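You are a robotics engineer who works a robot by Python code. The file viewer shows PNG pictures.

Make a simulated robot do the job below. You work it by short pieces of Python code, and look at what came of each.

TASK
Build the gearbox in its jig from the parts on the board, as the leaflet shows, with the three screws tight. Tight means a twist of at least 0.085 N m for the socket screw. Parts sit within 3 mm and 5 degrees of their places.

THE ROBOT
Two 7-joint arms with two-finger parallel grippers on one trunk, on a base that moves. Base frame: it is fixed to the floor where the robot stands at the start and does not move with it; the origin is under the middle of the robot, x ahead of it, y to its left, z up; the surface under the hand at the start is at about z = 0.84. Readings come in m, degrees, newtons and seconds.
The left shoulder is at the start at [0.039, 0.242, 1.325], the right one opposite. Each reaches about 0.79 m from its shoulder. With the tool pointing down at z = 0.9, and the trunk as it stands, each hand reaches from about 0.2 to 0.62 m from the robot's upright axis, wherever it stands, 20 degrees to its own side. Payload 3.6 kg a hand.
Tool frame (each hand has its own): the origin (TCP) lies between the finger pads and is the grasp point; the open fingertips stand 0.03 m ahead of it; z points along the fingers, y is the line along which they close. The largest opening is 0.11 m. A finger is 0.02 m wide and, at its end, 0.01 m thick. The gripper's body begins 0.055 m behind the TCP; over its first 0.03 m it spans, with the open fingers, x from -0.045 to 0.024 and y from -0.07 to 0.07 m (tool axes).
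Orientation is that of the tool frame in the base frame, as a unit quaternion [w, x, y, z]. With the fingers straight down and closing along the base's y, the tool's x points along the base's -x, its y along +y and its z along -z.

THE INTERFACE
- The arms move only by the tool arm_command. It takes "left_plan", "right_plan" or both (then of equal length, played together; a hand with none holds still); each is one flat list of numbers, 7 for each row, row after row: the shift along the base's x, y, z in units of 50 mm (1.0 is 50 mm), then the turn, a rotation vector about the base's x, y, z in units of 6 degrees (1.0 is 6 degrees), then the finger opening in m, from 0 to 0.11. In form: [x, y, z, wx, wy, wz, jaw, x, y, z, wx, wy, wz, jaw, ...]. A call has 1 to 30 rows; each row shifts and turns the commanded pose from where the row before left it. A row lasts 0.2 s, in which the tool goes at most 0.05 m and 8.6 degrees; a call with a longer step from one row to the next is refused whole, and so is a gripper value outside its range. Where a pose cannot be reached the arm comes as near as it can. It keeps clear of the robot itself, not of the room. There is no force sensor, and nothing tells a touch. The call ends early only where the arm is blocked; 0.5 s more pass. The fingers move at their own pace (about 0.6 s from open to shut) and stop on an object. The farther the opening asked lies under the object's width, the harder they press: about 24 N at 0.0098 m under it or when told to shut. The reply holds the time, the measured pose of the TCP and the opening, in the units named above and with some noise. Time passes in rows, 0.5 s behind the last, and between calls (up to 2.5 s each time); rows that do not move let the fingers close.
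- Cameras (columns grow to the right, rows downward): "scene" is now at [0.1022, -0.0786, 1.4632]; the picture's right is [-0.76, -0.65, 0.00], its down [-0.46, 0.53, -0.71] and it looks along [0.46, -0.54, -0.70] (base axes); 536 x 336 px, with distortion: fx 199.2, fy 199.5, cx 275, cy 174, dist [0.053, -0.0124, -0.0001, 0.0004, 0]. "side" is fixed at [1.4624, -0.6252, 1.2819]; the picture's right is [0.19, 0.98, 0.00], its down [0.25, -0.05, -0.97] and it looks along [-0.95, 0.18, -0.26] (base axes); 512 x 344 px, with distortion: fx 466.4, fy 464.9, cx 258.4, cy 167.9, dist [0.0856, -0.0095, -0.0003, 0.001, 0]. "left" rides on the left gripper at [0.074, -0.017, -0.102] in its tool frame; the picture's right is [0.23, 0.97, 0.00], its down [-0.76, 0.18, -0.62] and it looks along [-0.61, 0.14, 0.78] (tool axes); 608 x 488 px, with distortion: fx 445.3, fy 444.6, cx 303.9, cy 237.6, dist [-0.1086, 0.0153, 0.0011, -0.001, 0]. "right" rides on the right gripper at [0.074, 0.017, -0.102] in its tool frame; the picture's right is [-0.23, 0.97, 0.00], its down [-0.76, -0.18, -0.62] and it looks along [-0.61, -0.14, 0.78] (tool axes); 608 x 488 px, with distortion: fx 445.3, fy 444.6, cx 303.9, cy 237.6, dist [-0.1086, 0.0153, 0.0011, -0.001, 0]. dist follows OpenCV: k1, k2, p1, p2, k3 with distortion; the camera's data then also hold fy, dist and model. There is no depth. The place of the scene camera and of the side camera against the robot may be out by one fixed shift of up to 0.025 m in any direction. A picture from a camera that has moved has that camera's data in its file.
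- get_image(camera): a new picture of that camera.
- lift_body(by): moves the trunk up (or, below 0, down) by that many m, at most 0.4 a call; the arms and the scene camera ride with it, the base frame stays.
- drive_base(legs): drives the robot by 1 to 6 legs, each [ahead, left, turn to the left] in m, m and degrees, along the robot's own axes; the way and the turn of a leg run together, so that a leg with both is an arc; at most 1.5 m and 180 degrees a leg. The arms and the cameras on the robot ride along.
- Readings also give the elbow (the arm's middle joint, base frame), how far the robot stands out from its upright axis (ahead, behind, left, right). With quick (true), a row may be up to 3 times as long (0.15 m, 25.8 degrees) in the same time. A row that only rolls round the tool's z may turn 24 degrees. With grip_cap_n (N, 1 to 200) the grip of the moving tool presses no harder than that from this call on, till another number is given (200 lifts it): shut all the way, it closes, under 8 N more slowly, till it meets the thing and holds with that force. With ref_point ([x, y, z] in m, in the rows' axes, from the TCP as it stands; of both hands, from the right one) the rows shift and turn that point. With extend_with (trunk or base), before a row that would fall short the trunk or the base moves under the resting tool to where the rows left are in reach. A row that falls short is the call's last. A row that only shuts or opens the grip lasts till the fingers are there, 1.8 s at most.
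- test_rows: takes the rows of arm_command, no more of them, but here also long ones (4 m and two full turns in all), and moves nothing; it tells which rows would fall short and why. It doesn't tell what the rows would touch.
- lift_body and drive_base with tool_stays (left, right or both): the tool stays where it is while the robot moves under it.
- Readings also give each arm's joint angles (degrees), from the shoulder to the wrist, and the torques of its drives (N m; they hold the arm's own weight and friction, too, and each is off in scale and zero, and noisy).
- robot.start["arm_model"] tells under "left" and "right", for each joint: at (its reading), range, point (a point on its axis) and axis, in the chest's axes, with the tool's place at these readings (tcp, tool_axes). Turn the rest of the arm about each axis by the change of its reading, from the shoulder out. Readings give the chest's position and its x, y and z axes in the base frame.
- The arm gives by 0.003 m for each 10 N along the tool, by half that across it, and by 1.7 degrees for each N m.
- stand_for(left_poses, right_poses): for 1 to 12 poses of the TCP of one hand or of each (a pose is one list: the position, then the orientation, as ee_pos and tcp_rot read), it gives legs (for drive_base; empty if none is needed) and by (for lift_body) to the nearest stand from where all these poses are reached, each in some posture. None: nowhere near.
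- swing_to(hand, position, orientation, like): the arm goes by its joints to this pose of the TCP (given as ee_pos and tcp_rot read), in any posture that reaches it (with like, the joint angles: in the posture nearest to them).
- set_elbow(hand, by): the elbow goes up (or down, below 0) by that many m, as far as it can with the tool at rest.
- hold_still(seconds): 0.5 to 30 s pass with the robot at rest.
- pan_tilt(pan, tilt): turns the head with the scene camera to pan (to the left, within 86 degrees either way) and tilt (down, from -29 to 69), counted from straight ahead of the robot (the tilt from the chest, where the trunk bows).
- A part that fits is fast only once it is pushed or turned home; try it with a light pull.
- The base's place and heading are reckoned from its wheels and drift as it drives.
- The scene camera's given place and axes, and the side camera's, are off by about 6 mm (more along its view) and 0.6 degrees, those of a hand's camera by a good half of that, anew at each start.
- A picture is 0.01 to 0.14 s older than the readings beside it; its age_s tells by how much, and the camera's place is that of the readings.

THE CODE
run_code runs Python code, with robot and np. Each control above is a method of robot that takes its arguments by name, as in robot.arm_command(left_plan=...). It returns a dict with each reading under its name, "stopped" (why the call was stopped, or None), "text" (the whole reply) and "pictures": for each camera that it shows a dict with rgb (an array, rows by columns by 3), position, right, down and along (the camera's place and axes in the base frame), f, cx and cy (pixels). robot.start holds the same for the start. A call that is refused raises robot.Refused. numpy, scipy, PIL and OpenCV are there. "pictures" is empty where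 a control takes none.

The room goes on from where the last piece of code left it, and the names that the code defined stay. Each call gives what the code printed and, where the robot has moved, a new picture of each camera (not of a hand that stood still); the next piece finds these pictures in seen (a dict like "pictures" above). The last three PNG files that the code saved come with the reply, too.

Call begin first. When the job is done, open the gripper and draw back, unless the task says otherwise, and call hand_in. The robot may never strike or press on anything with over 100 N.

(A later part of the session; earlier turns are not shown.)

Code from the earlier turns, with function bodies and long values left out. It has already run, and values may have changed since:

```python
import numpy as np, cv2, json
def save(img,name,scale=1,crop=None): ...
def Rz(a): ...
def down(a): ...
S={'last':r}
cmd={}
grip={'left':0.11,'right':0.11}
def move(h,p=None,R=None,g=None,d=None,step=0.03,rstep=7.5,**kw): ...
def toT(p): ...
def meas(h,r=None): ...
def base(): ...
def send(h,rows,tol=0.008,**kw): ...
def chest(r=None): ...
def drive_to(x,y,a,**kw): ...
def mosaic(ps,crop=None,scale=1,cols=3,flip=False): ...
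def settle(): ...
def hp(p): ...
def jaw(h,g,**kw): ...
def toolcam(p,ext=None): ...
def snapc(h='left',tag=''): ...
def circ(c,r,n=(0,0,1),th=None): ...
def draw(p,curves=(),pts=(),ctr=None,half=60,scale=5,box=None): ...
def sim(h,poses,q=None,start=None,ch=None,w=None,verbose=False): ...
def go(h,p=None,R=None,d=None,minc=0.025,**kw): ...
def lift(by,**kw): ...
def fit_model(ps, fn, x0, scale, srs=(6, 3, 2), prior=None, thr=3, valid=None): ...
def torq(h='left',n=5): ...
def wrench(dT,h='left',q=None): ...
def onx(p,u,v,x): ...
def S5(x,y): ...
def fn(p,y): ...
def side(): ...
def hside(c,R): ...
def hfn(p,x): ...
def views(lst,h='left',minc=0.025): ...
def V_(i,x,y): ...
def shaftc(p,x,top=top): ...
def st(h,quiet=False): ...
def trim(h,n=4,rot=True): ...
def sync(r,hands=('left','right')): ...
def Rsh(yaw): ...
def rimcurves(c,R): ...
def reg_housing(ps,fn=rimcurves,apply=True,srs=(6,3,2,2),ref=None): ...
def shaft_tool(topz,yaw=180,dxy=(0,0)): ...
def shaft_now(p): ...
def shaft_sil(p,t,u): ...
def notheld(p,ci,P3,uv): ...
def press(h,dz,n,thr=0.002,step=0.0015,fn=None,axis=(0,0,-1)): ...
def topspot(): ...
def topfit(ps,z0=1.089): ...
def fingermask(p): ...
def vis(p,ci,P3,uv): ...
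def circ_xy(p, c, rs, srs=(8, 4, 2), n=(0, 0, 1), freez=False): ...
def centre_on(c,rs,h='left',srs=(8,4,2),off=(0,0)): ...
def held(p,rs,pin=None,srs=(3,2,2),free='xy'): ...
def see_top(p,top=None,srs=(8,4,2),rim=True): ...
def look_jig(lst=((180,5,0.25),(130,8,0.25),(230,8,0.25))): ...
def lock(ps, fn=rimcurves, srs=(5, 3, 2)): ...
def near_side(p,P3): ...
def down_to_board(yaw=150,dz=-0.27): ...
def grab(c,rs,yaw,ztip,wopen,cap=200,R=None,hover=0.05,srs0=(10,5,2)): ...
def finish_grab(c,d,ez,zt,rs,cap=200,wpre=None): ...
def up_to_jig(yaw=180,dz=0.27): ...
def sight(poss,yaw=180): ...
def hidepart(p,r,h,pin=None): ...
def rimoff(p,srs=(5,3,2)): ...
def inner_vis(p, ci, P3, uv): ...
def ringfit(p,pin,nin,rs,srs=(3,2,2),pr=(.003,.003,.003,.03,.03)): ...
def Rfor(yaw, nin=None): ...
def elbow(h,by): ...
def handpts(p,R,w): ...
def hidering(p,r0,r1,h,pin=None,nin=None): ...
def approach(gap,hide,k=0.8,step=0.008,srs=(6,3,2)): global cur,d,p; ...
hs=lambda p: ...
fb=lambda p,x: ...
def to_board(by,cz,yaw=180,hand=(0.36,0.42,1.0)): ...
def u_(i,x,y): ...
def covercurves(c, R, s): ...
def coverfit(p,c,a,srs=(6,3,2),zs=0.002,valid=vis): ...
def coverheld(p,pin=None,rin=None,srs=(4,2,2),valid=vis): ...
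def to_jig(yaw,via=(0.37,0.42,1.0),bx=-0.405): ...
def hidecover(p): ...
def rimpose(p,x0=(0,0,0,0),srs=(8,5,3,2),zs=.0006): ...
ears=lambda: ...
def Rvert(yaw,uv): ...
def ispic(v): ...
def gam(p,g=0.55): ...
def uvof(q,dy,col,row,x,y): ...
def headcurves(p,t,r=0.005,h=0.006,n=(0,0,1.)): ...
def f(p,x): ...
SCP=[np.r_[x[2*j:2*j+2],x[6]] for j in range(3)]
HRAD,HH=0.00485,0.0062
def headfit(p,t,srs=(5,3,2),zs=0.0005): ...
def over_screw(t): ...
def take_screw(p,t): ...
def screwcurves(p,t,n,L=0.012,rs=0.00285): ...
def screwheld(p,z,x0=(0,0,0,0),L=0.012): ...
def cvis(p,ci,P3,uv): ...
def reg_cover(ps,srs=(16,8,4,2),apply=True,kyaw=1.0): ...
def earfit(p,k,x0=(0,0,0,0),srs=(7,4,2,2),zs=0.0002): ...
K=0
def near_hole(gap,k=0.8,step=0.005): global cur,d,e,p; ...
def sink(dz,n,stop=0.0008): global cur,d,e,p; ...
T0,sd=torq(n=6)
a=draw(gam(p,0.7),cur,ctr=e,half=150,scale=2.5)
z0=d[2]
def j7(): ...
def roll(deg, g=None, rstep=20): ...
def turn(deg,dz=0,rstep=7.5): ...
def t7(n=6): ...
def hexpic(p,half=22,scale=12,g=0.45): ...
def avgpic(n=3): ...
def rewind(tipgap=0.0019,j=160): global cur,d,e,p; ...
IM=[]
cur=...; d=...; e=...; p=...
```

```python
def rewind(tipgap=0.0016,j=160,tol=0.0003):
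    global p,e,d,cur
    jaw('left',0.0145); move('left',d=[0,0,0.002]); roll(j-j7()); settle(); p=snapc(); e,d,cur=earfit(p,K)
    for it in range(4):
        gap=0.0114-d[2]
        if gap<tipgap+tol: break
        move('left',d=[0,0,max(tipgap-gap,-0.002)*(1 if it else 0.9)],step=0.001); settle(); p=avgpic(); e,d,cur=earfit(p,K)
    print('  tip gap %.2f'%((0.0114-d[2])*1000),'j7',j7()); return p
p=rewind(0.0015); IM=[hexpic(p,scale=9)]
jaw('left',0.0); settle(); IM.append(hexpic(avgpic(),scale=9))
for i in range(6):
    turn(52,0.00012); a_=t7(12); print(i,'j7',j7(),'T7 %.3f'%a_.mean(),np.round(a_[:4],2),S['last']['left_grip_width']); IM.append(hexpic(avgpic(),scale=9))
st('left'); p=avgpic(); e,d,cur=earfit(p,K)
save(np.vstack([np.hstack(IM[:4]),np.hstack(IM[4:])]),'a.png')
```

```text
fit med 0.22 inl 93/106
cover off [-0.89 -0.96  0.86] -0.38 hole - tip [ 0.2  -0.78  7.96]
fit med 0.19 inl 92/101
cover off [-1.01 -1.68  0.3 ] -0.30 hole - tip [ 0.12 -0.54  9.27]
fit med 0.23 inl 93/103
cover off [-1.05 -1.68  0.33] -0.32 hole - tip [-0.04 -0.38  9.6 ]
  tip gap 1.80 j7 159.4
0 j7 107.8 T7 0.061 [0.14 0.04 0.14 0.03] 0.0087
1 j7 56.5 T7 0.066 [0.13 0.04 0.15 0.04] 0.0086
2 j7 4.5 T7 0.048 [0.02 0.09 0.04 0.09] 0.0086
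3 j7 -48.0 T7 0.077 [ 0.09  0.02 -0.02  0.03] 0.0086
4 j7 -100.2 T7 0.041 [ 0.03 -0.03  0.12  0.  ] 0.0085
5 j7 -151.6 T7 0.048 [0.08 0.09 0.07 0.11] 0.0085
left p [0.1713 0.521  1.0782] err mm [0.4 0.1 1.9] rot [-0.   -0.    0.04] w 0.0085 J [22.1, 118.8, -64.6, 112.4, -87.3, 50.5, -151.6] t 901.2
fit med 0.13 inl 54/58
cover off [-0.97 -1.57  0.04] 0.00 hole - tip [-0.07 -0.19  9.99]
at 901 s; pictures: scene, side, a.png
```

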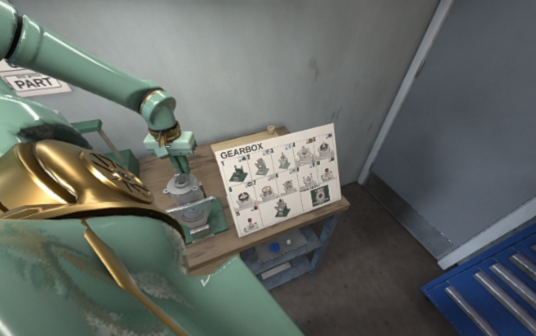

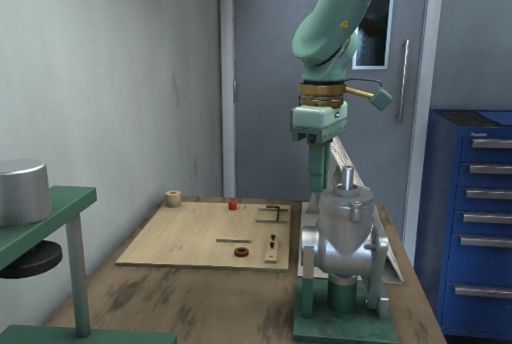

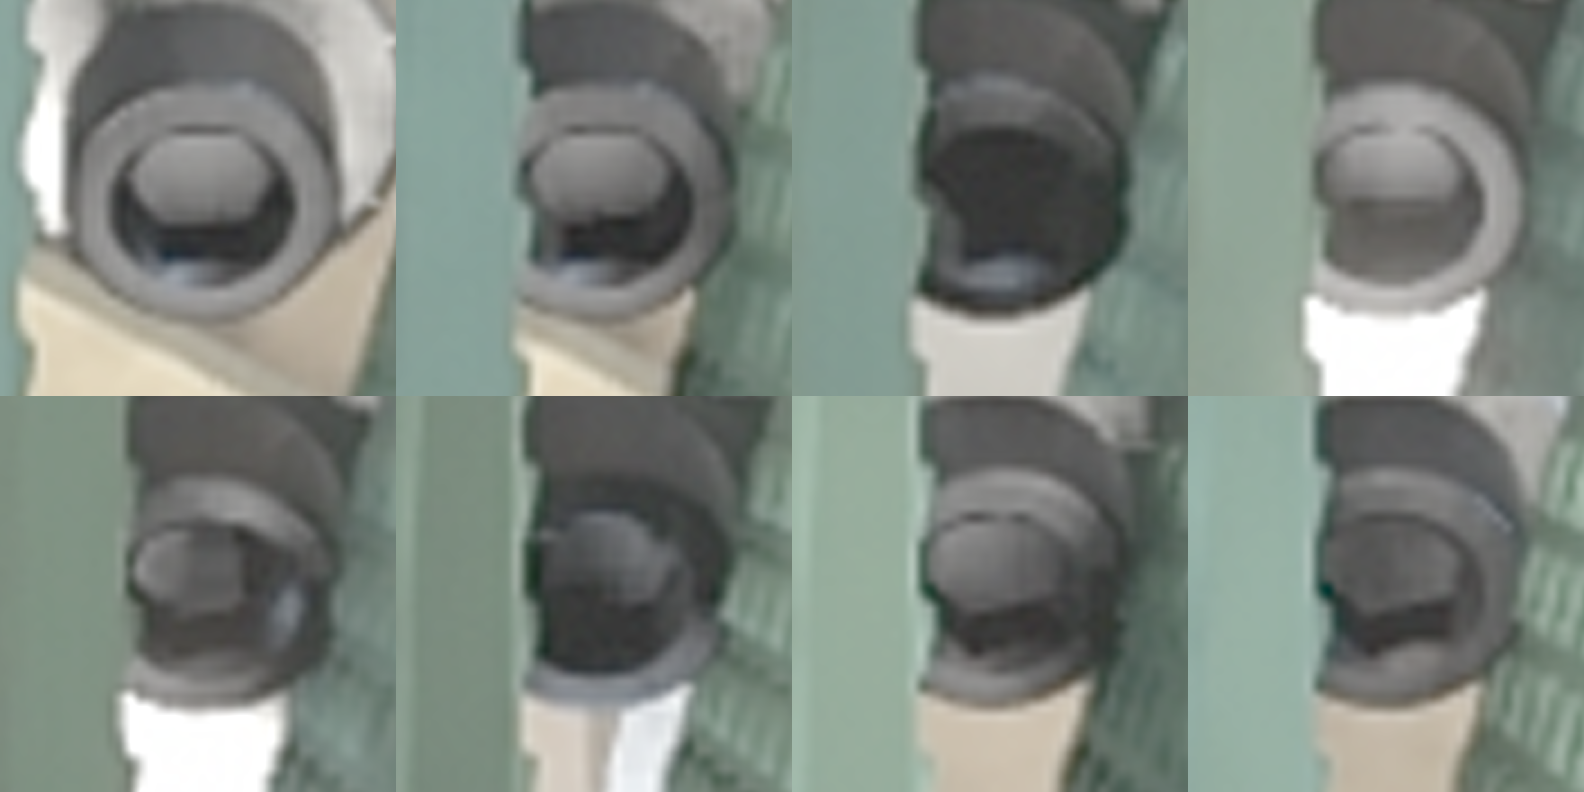

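```python
def headz(p,e,z0=0.0065):
    f=lambda q,y:[(circ(e+[0,0,y[0]-0.0004],HRAD)[:],0),(circ(e+[0,0,y[0]],0.0033),0)]
    q=gam(p,0.5); q['fm']=fingermask(p)
    def f2(q,y):
        t=e+[y[1],y[2],y[0]]; return headcurves(q,t,HRAD,HH)[:3]
    y=fit_model([q],f2,[z0,0,0],[.001]*3,srs=(4,2,2),prior=[.01,.00002,.00002],valid=None); print('  head top over ear %.2f'%(y[0]*1000),np.round(y[1:]*1000,2)); return y[0]
def stroke(n=6,deg=52,nT=12,gap=0.0015):
    global p,e,d,cur
    p=rewind(gap); headz(p,e); IM=[hexpic(p,scale=9)]
    jaw('left',0.0); settle(); IM.append(hexpic(avgpic(),scale=9))
    for i in range(n):
        turn(deg,0.00012*deg/52); a_=t7(nT); print(i,'j7',j7(),'T7 %.3f'%a_.mean(),np.round(a_[:4],2),S['last']['left_grip_width']); IM.append(hexpic(avgpic(),scale=9))
    st('left'); p=avgpic(); e,d,cur=earfit(p,K)
    save(mosaic(IM,cols=4),'a.png')
stroke()
```

```text
fit med 0.23 inl 88/102
cover off [-0.03 -1.42 -0.9 ] -0.48 hole - tip [ 0.46 -0.14  6.99]
fit med 0.23 inl 87/101
cover off [-0.74 -1.23 -0.9 ] -0.52 hole - tip [0.18 0.01 8.89]
fit med 0.24 inl 94/110
cover off [ 0.02 -1.21 -0.14] -0.45 hole - tip [-0.34 -0.65  9.21]
fit med 0.19 inl 95/109
cover off [-0.83 -1.1   0.48] -0.45 hole - tip [-0.29 -0.33 10.31]
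  tip gap 1.09 j7 159.4
fit med 0.14 inl 47/50
  head top over ear 5.92 [0.16 0.01]
0 j7 107.0 T7 0.057 [0.08 0.07 0.04 0.08] 0.0086
1 j7 56.1 T7 0.079 [0.11 0.07 0.09 0.1 ] 0.0086
2 j7 4.0 T7 0.063 [0.09 0.09 0.14 0.12] 0.0086
3 j7 -47.1 T7 0.071 [ 0.01  0.18 -0.03  0.07] 0.0086
4 j7 -99.4 T7 0.065 [0.03 0.08 0.04 0.17] 0.0088
5 j7 -151.7 T7 0.086 [0.   0.09 0.13 0.18] 0.0083
left p [0.1705 0.5206 1.077 ] err mm [-0.5 -0.3  2.9] rot [ 0.09  0.07 -0.27] w 0.0083 J [22.0, 118.5, -64.6, 112.2, -87.4, 50.4, -151.7] t 955.3
fit med 0.17 inl 62/66
cover off [-1.17 -1.19  0.02] 0.00 hole - tip [ 0.59 -0.13 10.7 ]
at 955 s; pictures: scene, side, a.png
```

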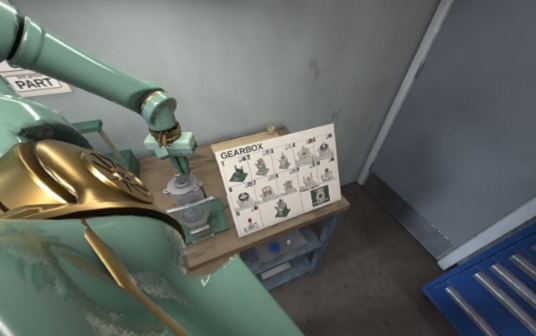

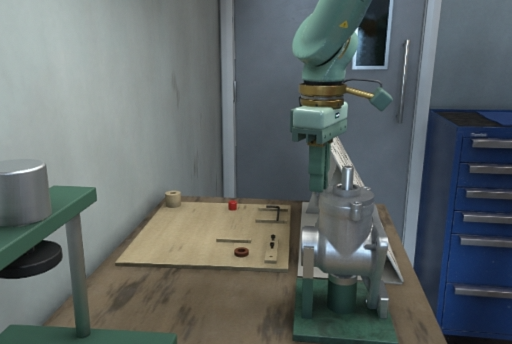

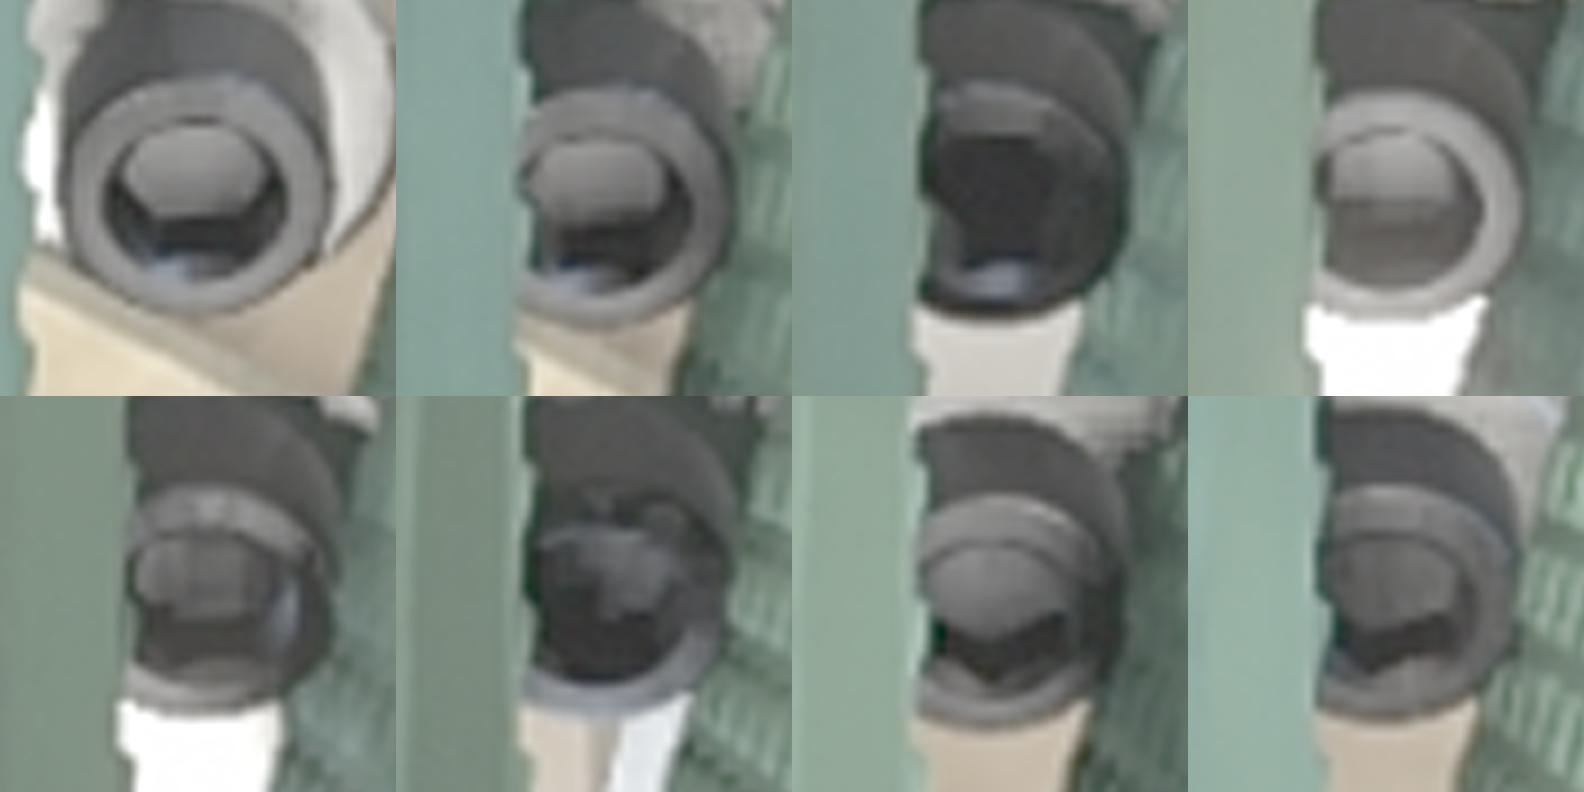

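```python
p=rewind(0.0012); headz(p,e); h0=hexpic(p,scale=9)
def series(n,deg):
    A=[]
    for i in range(n):
        roll(deg); a=S['last']['left_joint torques'][6]; settle(); A.append((a,S['last']['left_joint torques'][6]))
    A=np.array(A); print('deg',deg,'first %.3f second %.3f +-%.3f'%(*A.mean(0),A.std()/np.sqrt(n)),'j7',j7()); return A
A0=series(20,-6); A1=series(20,6)
jaw('left',0.0); settle(); A2=series(20,-6)
jaw('left',0.0145); roll(120); settle(); p=avgpic(); e,d,cur=earfit(p,K); headz(p,e)
save(np.hstack([h0,hexpic(p,scale=9)]),'a.png')
```

```text
fit med 0.24 inl 92/104
cover off [-0.4   0.11 -0.1 ] -0.68 hole - tip [ 0.43 -0.05  8.63]
fit med 0.24 inl 89/105
cover off [-1.13  0.09  0.92] -0.59 hole - tip [ 0.59 -1.03 10.2 ]
  tip gap 1.20 j7 158.9
fit med 0.06 inl 48/48
  head top over ear 5.67 [0. 0.]
deg -6 first 0.062 second 0.084 +-0.008 j7 40.1
deg 6 first 0.072 second 0.052 +-0.011 j7 158.3
deg -6 first 0.035 second 0.052 +-0.012 j7 39.7
fit med 0.25 inl 91/102
cover off [-0.5  -1.05 -0.3 ] -0.71 hole - tip [-0.97  0.95 10.33]
fit med 0.10 inl 41/47
  head top over ear 5.26 [0.27 0.  ]
at 1032 s; pictures: scene, left, side, a.png
```

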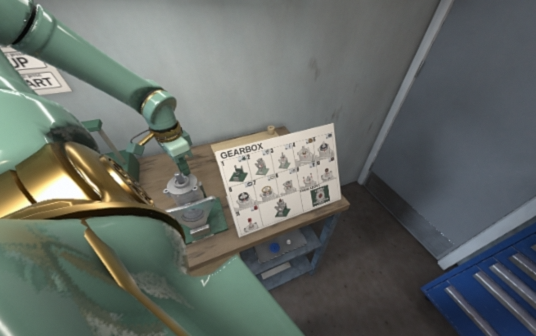

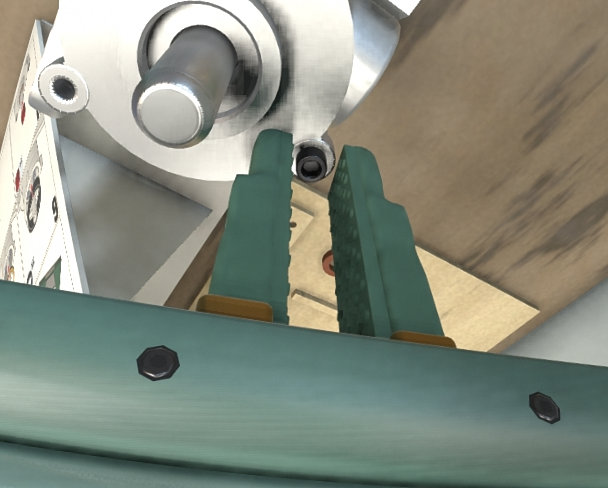

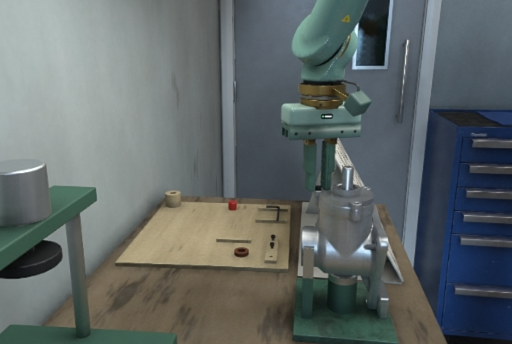

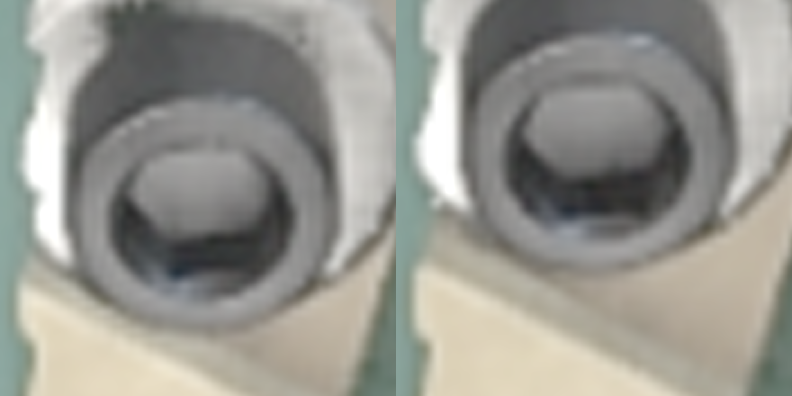

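```python
roll(-100); jaw('left',0.0); settle(); IM=[hexpic(avgpic(),scale=9)]
for i in range(2):
    turn(-45,-0.0001); settle(); IM.append(hexpic(avgpic(),scale=9))
jaw('left',0.0145); roll(10); settle(); p=avgpic(); e,d,cur=earfit(p,K); headz(p,e); IM.append(hexpic(p,scale=9))
save(np.hstack(IM),'a.png')
move('left',d=[0,0,0.02],step=0.005); move('left',d=[0.01,0,0.05]); go('left',[0.22,0.55,1.2],down(200),g=0.06); st('left')
```

```text
fit med 0.21 inl 94/106
cover off [-0.46 -0.46  0.24] -0.40 hole - tip [-0.61  0.48 10.95]
fit med 0.14 inl 48/51
  head top over ear 5.60 [ 0.29 -0.  ]
left p [0.2208 0.5499 1.2032] err mm [ 0.8 -0.1  3.2] rot [ 0.11  0.2  -0.6 ] w 0.0596 J [28.0, 129.7, -59.3, 101.7, -76.0, 71.9, 43.3] t 1045.7
at 1046 s; pictures: scene, left, side, a.png
```

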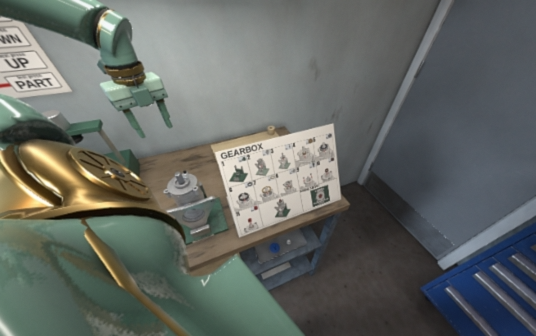

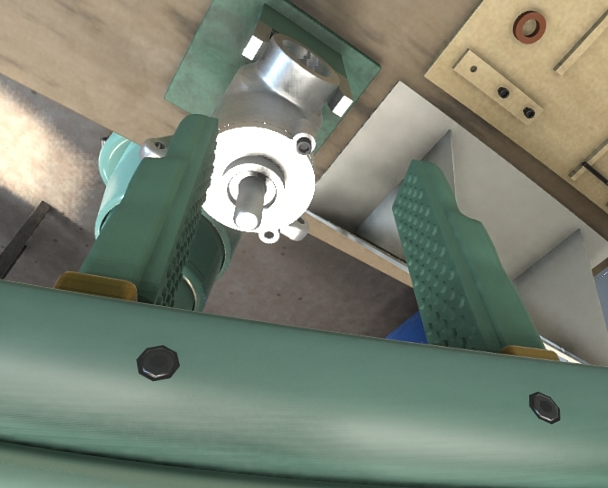

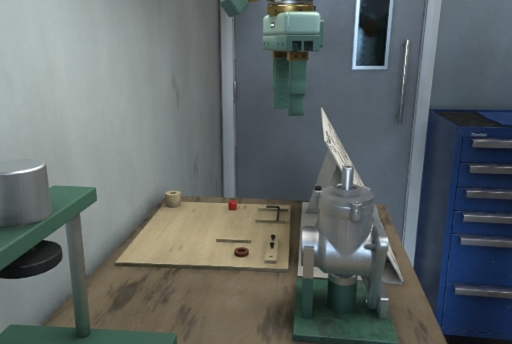

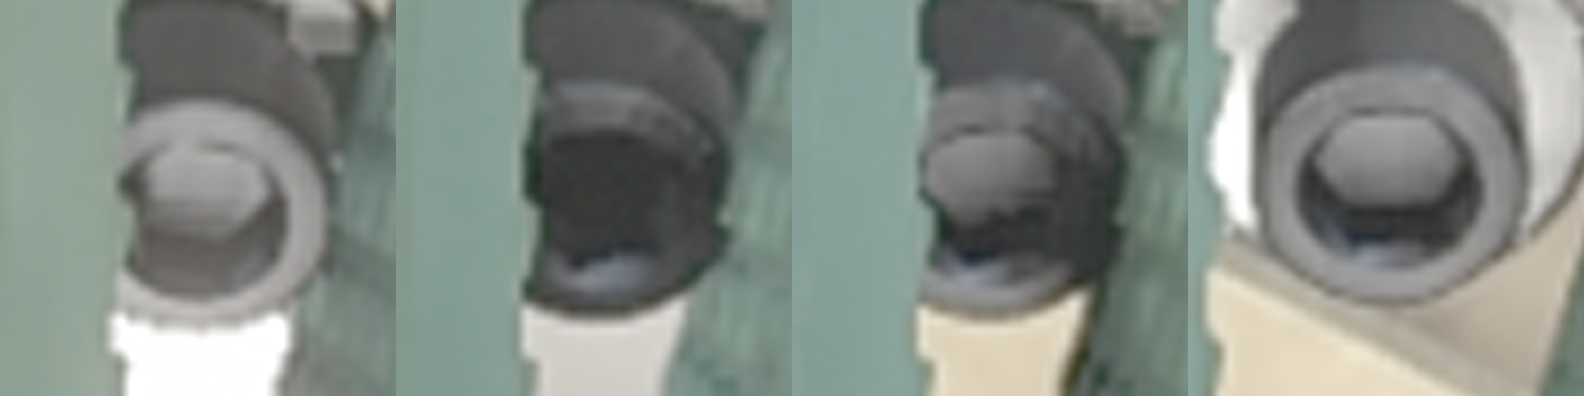

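```python
cmd['left']=(cmd['left'][0],down(200)); trim('left',1,rot=False)
def to_board(by,cz,yaw=180,hand=(0.36,0.42,1.0),bx=-0.326):
    b,_=base(); dx,dy=bx-b[0],by-b[1]; dz=cz-chest()[0][2]
    go('left',[hand[0]-dx-0.02,hand[1]-dy,max(hand[2]-dz,1.19)],down(yaw))
    drive_to(bx,by,-70); lift(dz); st('left'); print('elbow',toT(S['last']['left_elbow']))
go('left',[0.24,0.52,1.2],down(180),g=0.11)
to_board(0.52,1.19,180,hand=(0.37,0.47,0.99))
ps=sight([[0.37,0.42,0.985],[0.37,0.33,0.97]],180)
go('left',[0.28,0.335,0.94],down(180))
p,t=over_screw(SCP[1])
save(draw(gam(p),[a for a,_ in headcurves(p,t,HRAD,HH)],ctr=t,half=80,scale=4),'a.png')
```

```text
trim [ 0.8 -0.1  3.2] [ 0.  0. -0.] 1
base (array([-0.3195,  0.5227]), np.float64(-69.69)) None [0.386, 0.303, 0.716, 0.609] []
chest [-0.3027  0.4732  1.1909] None []
left p [0.3525 0.474  1.0299] err mm [0. 0. 0.] rot [0. 0. 0.] w 0.1097 J [19.4, 128.2, -48.4, 100.7, -70.2, 66.0, 29.7] t 1052.0
elbow [0.169  0.6429 1.3673]
left p [0.3719 0.4195 0.982 ] err mm [ 1.9 -0.5 -3. ] rot [ 0.    0.   -0.16] w 0.1097 J [4.4, 118.3, -33.1, 92.5, -75.4, 66.0, 36.1] t 1053.6
left p [0.3711 0.3293 0.9671] err mm [ 1.1 -0.7 -2.9] rot [ 0.    0.   -0.16] w 0.1097 J [-24.1, 117.9, -3.0, 83.0, -76.2, 68.8, 41.7] t 1055.4
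reg 62 / 85 shift [-0.9 -0.4] yaw 0.43 rms 1.11
frame -102.48390871230261 [ 0.383  -0.1227  0.    ] base (array([-0.3182,  0.5279]), np.float64(-70.12))
reg 63 / 85 shift [0.  0.1] yaw 0.00 rms 1.11
frame -102.48111735750759 [ 0.383  -0.1227  0.    ] base (array([-0.3182,  0.5279]), np.float64(-70.12))
left p [0.2573 0.3325 0.9145] err mm [ 2.3 -0.4 -1.6] rot [ 0.34 -0.13 -0.11] w 0.0233 J [-22.2, 119.5, -7.7, 109.1, -87.3, 52.7, 74.5] t 1058.6
fit med 0.11 inl 61/62
head [255.11 331.67 867.94] rel [ -2.19  -1.19 -46.45]
left p [0.2543 0.3317 0.9008] err mm [ 1.5 -0.1 -1.1] rot [ 0.34 -0.13 -0.11] w 0.0233 J [-25.9, 119.0, -5.8, 108.6, -88.4, 50.8, 76.4] t 1060.2
fit med 0.14 inl 58/59
head [253.92 331.79 867.64] rel [ -0.56  -0.82 -32.67]
at 1060 s; pictures: scene, right, left, side, a.png
```

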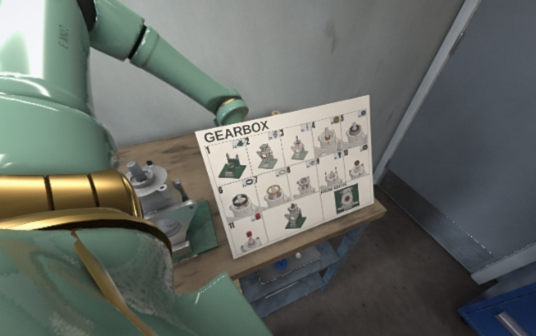

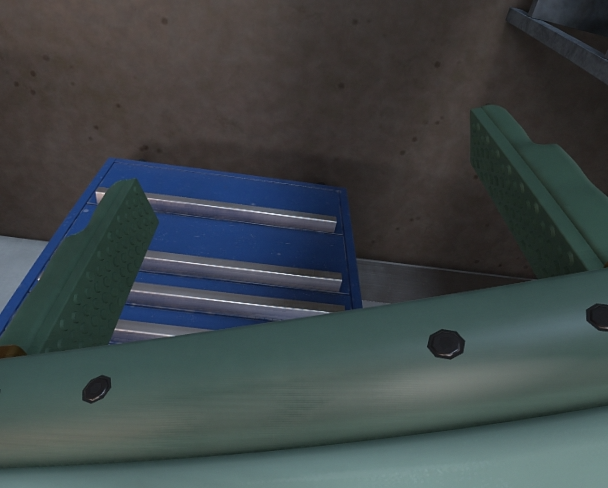

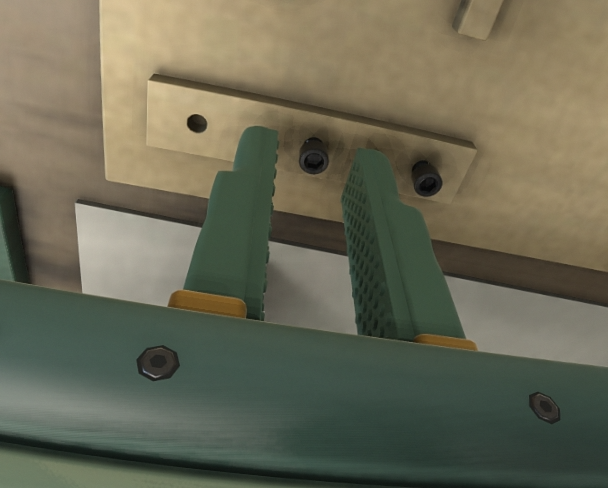

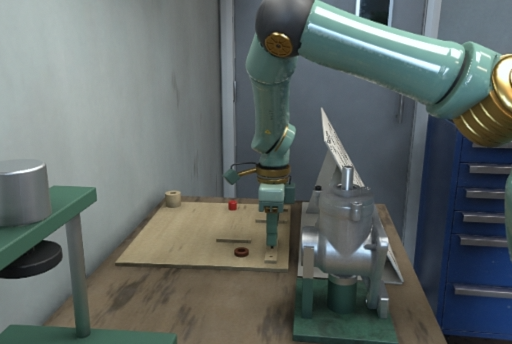

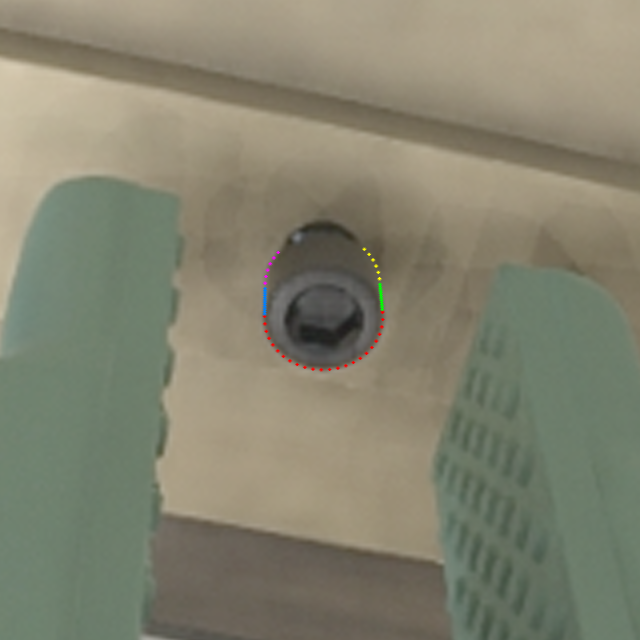

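```python
d=t-p['tool'][0]; move('left',d=[d[0]*0.7,d[1]*0.7,d[2]+0.0245],g=0.018,step=0.004); settle(); st('left')
jaw('left',0.0,grip_cap_n=200); settle(); st('left'); z0=meas('left')[0][2]; zc0=cmd['left'][0][2]; T0,_=torq(n=4); IM=[hexpic(avgpic(),scale=7)]
for i in range(7):
    move('left',d=[0,0,-0.0015],step=0.001,tol=0.02); T1,_=torq(n=3); dz=meas('left')[0][2]-z0
    print('cmd %.1f meas %.1f'%((cmd['left'][0][2]-zc0)*1000,dz*1000),S['last']['left_grip_width'],end=' '); wrench(T1-T0); IM.append(hexpic(avgpic(),scale=7))
    if dz<-0.0028: break
save(mosaic(IM,cols=4),'a.png')
move('left',np.r_[cmd['left'][0][:2],zc0+dz],step=0.002,tol=0.02); jaw('left',0.018); st('left')
```

```text
left p [0.2536 0.3322 0.8929] err mm [ 1.2  1.  -0.8] rot [ 0.41 -0.04 -0.11] w 0.0185 J [-28.0, 118.8, -4.7, 108.1, -88.9, 49.9, 77.2] t 1061.5
left p [0.2545 0.3313 0.8918] err mm [ 2.1  0.1 -1.9] rot [ 0.34 -0.13 -0.11] w 0.0092 J [-28.0, 118.8, -4.7, 108.3, -89.0, 49.8, 77.5] t 1062.6
cmd -1.5 meas 0.0 0.0092 Fz,Mx,My [-0.9314 -0.3248 -0.0651] res [ 0.22  0.22 -0.12  0.22 -0.01 -0.01 -0.03]
cmd -3.0 meas -0.2 0.0092 Fz,Mx,My [-2.9471 -0.4405  0.0251] res [ 0.33  0.22 -0.21  0.11  0.   -0.01 -0.01]
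cmd -4.5 meas -0.2 0.0092 Fz,Mx,My [-8.6577 -0.2633 -0.0891] res [ 0.24  0.24 -0.15  0.16 -0.   -0.01 -0.03]
cmd -6.0 meas -0.3 0.0092 Fz,Mx,My [-11.1596  -0.3815  -0.0111] res [ 0.24  0.11 -0.12  0.13 -0.   -0.01 -0.03]
cmd -7.5 meas -0.1 0.0092 Fz,Mx,My [-11.5567  -0.6435   0.2747] res [ 0.24  0.03 -0.23 -0.26  0.02 -0.01 -0.06]
cmd -9.0 meas -1.4 0.0088 Fz,Mx,My [-11.5683  -0.5203  -0.0055] res [ 0.46  0.29 -0.24  0.3  -0.01 -0.01 -0.05]
cmd -10.5 meas -3.1 0.0088 Fz,Mx,My [-11.7782  -0.5051  -0.0066] res [ 0.17  0.28 -0.1   0.26 -0.01 -0.01 -0.04]
left p [0.2549 0.3322 0.8905] err mm [ 2.5  1.  -0.1] rot [ 0.25 -0.05 -0.11] w 0.018 J [-28.9, 118.8, -4.2, 108.0, -89.0, 49.6, 77.6] t 1080.7
at 1081 s; pictures: scene, left, side, a.png
```

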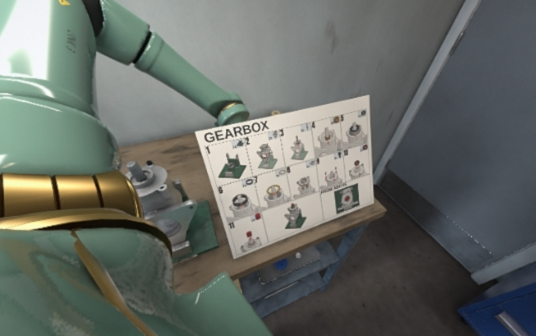

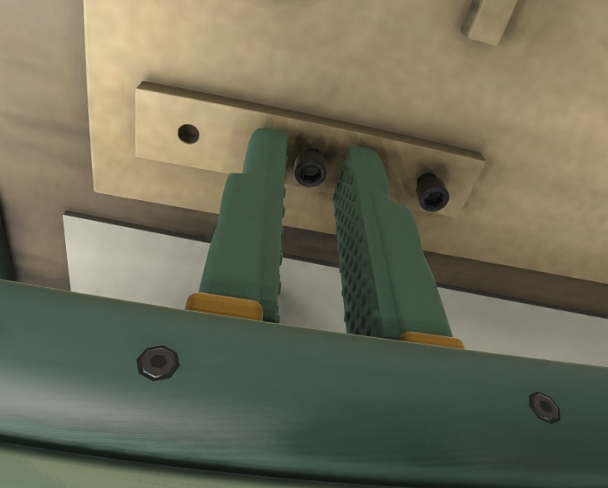

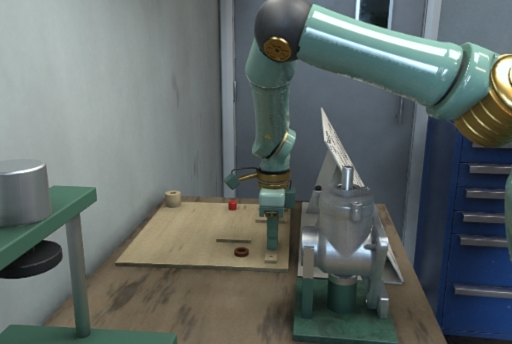

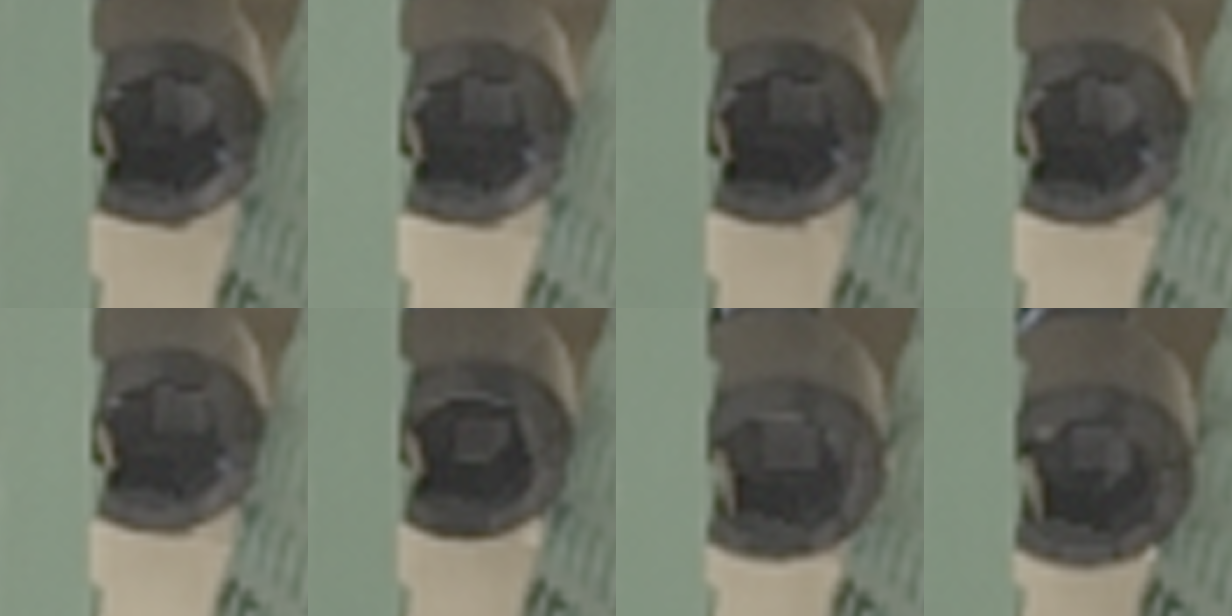

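```python
def headfit(p,t,srs=(5,3,2),zs=0.00005):
    q=gam(p); y=fit_model([q],lambda p,y:headcurves(p,t+y,HRAD,HH),np.zeros(3),[.001]*3,srs=srs,prior=[.004,.004,zs],valid=vis)
    print('head',np.round((t+y)*1000,2),'rel',np.round((t+y-p['tool'][0])*1000,2)); return t+y
move('left',d=[0,0,0.009],step=0.003,g=0.022); settle(); p=snapc(); t=headfit(p,np.r_[t[:2],0.8677],(6,3,2))
p0_,p1,p2,PIN=take_screw(p,t); ZH=p1['tool'][0][2]-0.8677
t_,n_,a=screwheld(p2,ZH); save(a,'a.png')
```

```text
fit med 0.19 inl 45/61
head [255.55 332.75 867.67] rel [  1.98   1.16 -30.79]
left p [0.2558 0.3313 0.8906] err mm [ 2.  -0.7 -0.9] rot [ 0.32  0.04 -0.11] w 0.0179 J [-28.5, 118.7, -4.4, 107.9, -88.8, 49.9, 77.1] t 1083.7
fit med 0.19 inl 46/62
head [255.28 332.07 867.65] rel [ -0.42   0.38 -23.2 ]
left p [0.2561 0.3318 0.8908] err mm [ 2.3 -0.3 -0.7] rot [ 0.32  0.04 -0.11] w 0.009 J [-28.7, 118.7, -4.2, 107.7, -88.8, 49.9, 77.1] t 1084.7
left p [0.2552 0.3316 0.9322] err mm [ 1.3 -0.4 -1.3] rot [ 0.32  0.04 -0.02] w 0.009 J [-18.0, 120.5, -9.2, 110.3, -86.1, 54.9, 73.2] t 1087.3
fit med 0.09 inl 32/35
head [-0.44 -0.01 23.15] tilt [ 2.2 -0.8] tip [-1.14  0.24 41.34]
at 1087 s; pictures: scene, left, side, a.png
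```

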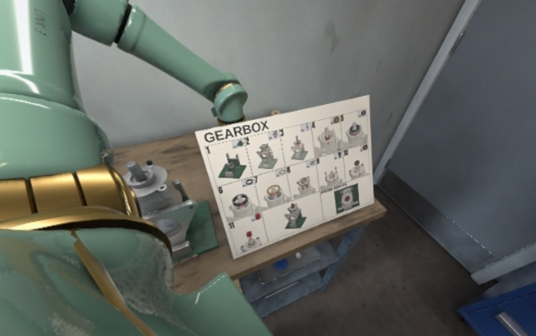

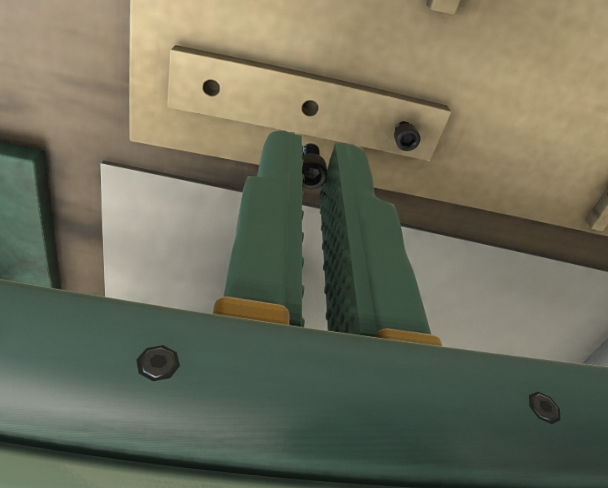

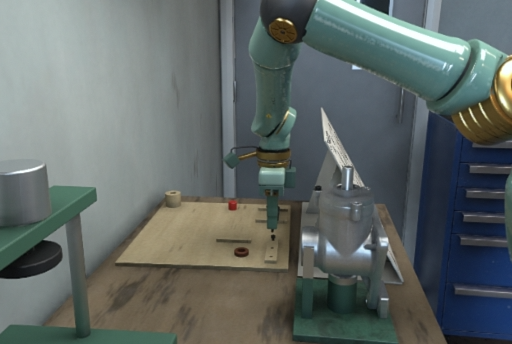

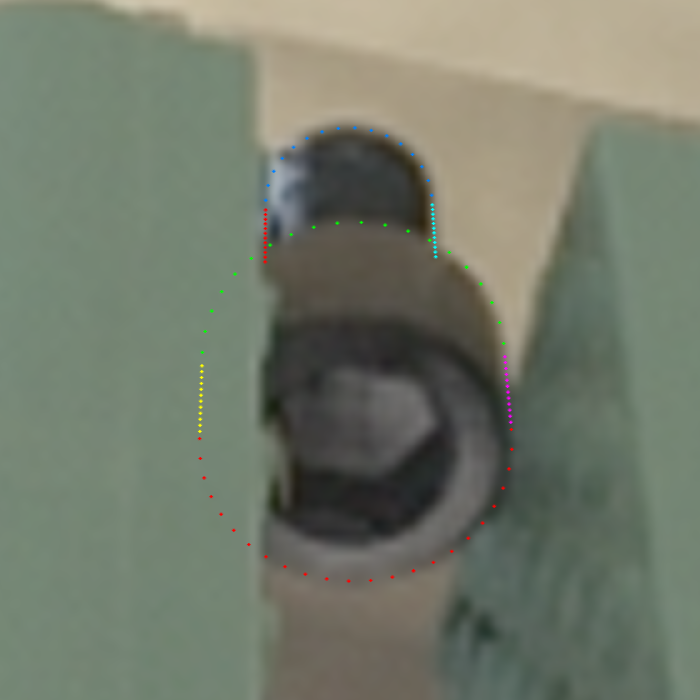

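```python
def tipfrom(t_,n_): 
    tp=t_-n_*(HH+0.012); return np.r_[(t_[:2]+tp[:2])/2,t_[2]+0.0182]
TIPS=tipfrom(t_,n_); print(TIPS)
def to_turn_stand(yaw=200):
    go('left',[0.30,0.40,0.97],down(180)); go('left',[0.37,0.50,1.05],down(yaw))
    lift(1.35-chest()[0][2]); drive_to(-0.44,0.52,-70); st('left')
    go('left',[0.215,0.51,1.17],down(235)); settle(); st('left'); p=snapc(); im=reg_cover([p],kyaw=0.7); print('elbow',toT(S['last']['left_elbow'])); return im
im=to_turn_stand(); save(im,'a.png')
ez=toT(S['last']['left_elbow'])[2]
if ez>1.52: elbow('left',1.5-ez)
K=1; e=ears()[K]
for YS in (250,270,280):
    pp=e+[0,0,0.0413+0.02]; print(YS,sim('left',[(pp+[0.01,0.02,0.04],down(YS)),(pp,down(YS))]))
```

```text
[-0.0008  0.0001  0.0414]
chest [-0.3147  0.5132  1.3489] None []
base (array([-0.4411,  0.5181]), np.float64(-70.12)) None [0.386, 0.318, 0.742, 0.61] []
left p [0.2476 0.4911 1.2097] err mm [0. 0. 0.] rot [0. 0. 0.] w 0.009 J [4.5, 129.5, -44.0, 91.2, -61.9, 68.9, 41.0] t 1094.4
left p [0.2134 0.5092 1.1712] err mm [-1.6 -0.8  1.2] rot [ 0.11 -0.02  0.2 ] w 0.009 J [3.6, 133.1, -51.6, 102.4, -55.1, 53.8, 80.6] t 1097.0
fit med 0.14 inl 130/141
cover shift [0.84 0.78 0.12] yaw -0.45
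frame -102.793650348128 [ 0.385 -0.121  0.   ] base (array([-0.4418,  0.5142]), np.float64(-69.81))
elbow [0.0272 0.6373 1.5469]
None [0.0351 0.6926 1.5032] []
left p [0.2129 0.5094 1.171 ] err mm [-1.4 -0.2  1. ] rot [-0.  -0.   0.2] w 0.009 J [22.4, 124.0, -53.4, 102.5, -79.2, 68.6, 88.8] t 1098.0
250 (True, 0.028, array([ 33., 131., -77., 125., -88.,  48., 119.]), 9)
270 (True, 0.03, array([ 30., 132., -76., 125., -86.,  46., 139.]), 9)
280 (True, 0.032, array([ 29., 132., -76., 125., -85.,  44., 149.]), 9)
at 1098 s; pictures: scene, right, left, side, a.png
```

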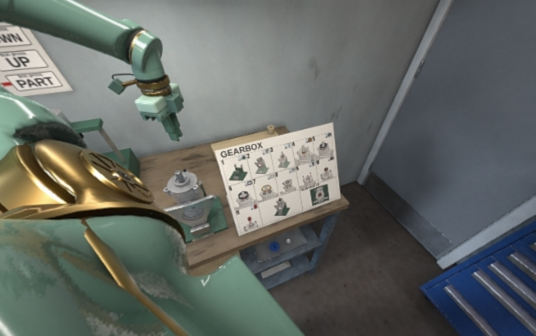

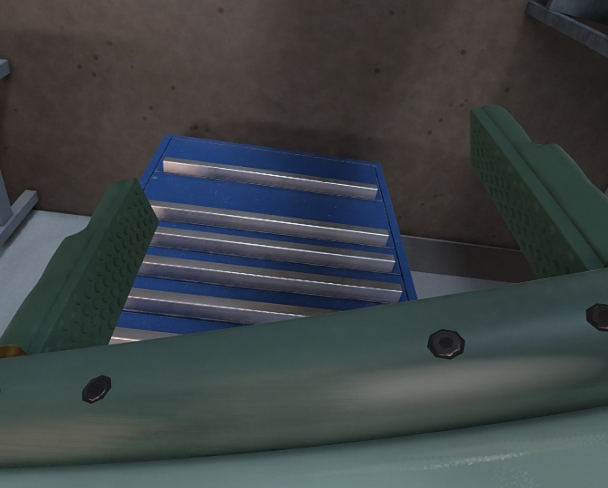

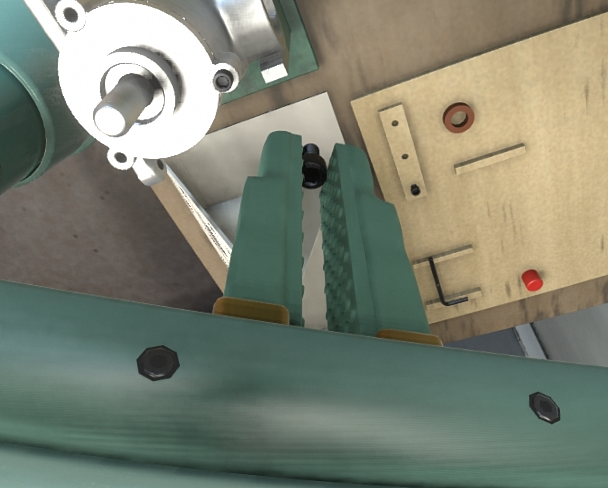

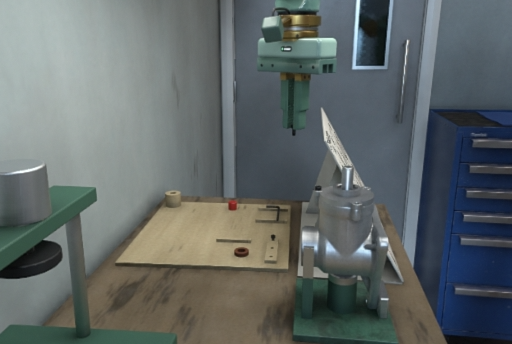

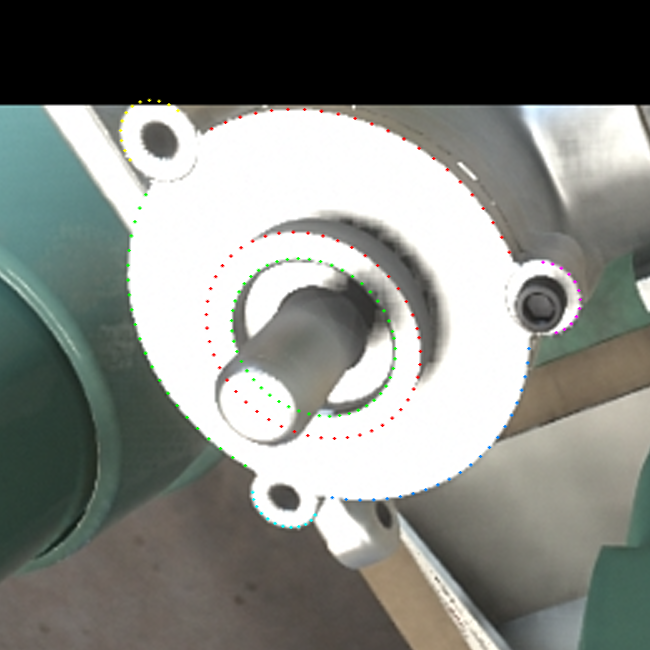

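```python
YS=200; pp=e+[0,0,TIPS[2]+0.02]-np.r_[(down(YS)@TIPS)[:2],0]
go('left',pp+[0.02,0.02,0.05],down(YS),minc=0.015); go('left',pp,minc=0.0); settle(); st('left'); p=snapc(); e,d,cur=earfit(p,K)
near_hole(0.008,1.0); near_hole(0.002)
tp=p['tool'][0]+p['tool'][1]@TIPS
save(np.hstack([draw(gam(p,0.7),cur+[circ(tp,0.0028)],ctr=e,half=45,scale=8),draw(p,cur,ctr=e,half=180,scale=2)]),'a.png')
```

```text
left p [0.1189 0.5774 1.1099] err mm [-1.1 -1.1  0.3] rot [-0.21 -0.15  0.17] w 0.009 J [34.0, 131.6, -77.9, 125.4, -88.6, 48.4, 69.0] t 1101.5
fit med 0.19 inl 96/108
cover off [ 0.52 -0.36 -0.13] -0.10 hole - tip [  1.29   0.52 -20.89]
left p [0.1195 0.5779 1.0965] err mm [-1.8 -1.2 -0.2] rot [-0.21 -0.15  0.17] w 0.009 J [33.4, 129.5, -79.1, 124.6, -90.2, 46.4, 71.1] t 1103.5
fit med 0.15 inl 97/103
cover off [-0.19  0.14 -0.48] -0.01 hole - tip [-0.08  0.36 -7.4 ]
left p [0.1202 0.5785 1.0913] err mm [-1.  -0.8  0. ] rot [-0.11 -0.2   0.01] w 0.009 J [33.2, 128.7, -79.7, 124.2, -90.7, 45.7, 71.8] t 1104.7
fit med 0.16 inl 98/104
cover off [-0.03  0.3  -0.04] -0.02 hole - tip [-0.52 -0.08 -2.12]
at 1105 s; pictures: scene, left, side, a.png
```

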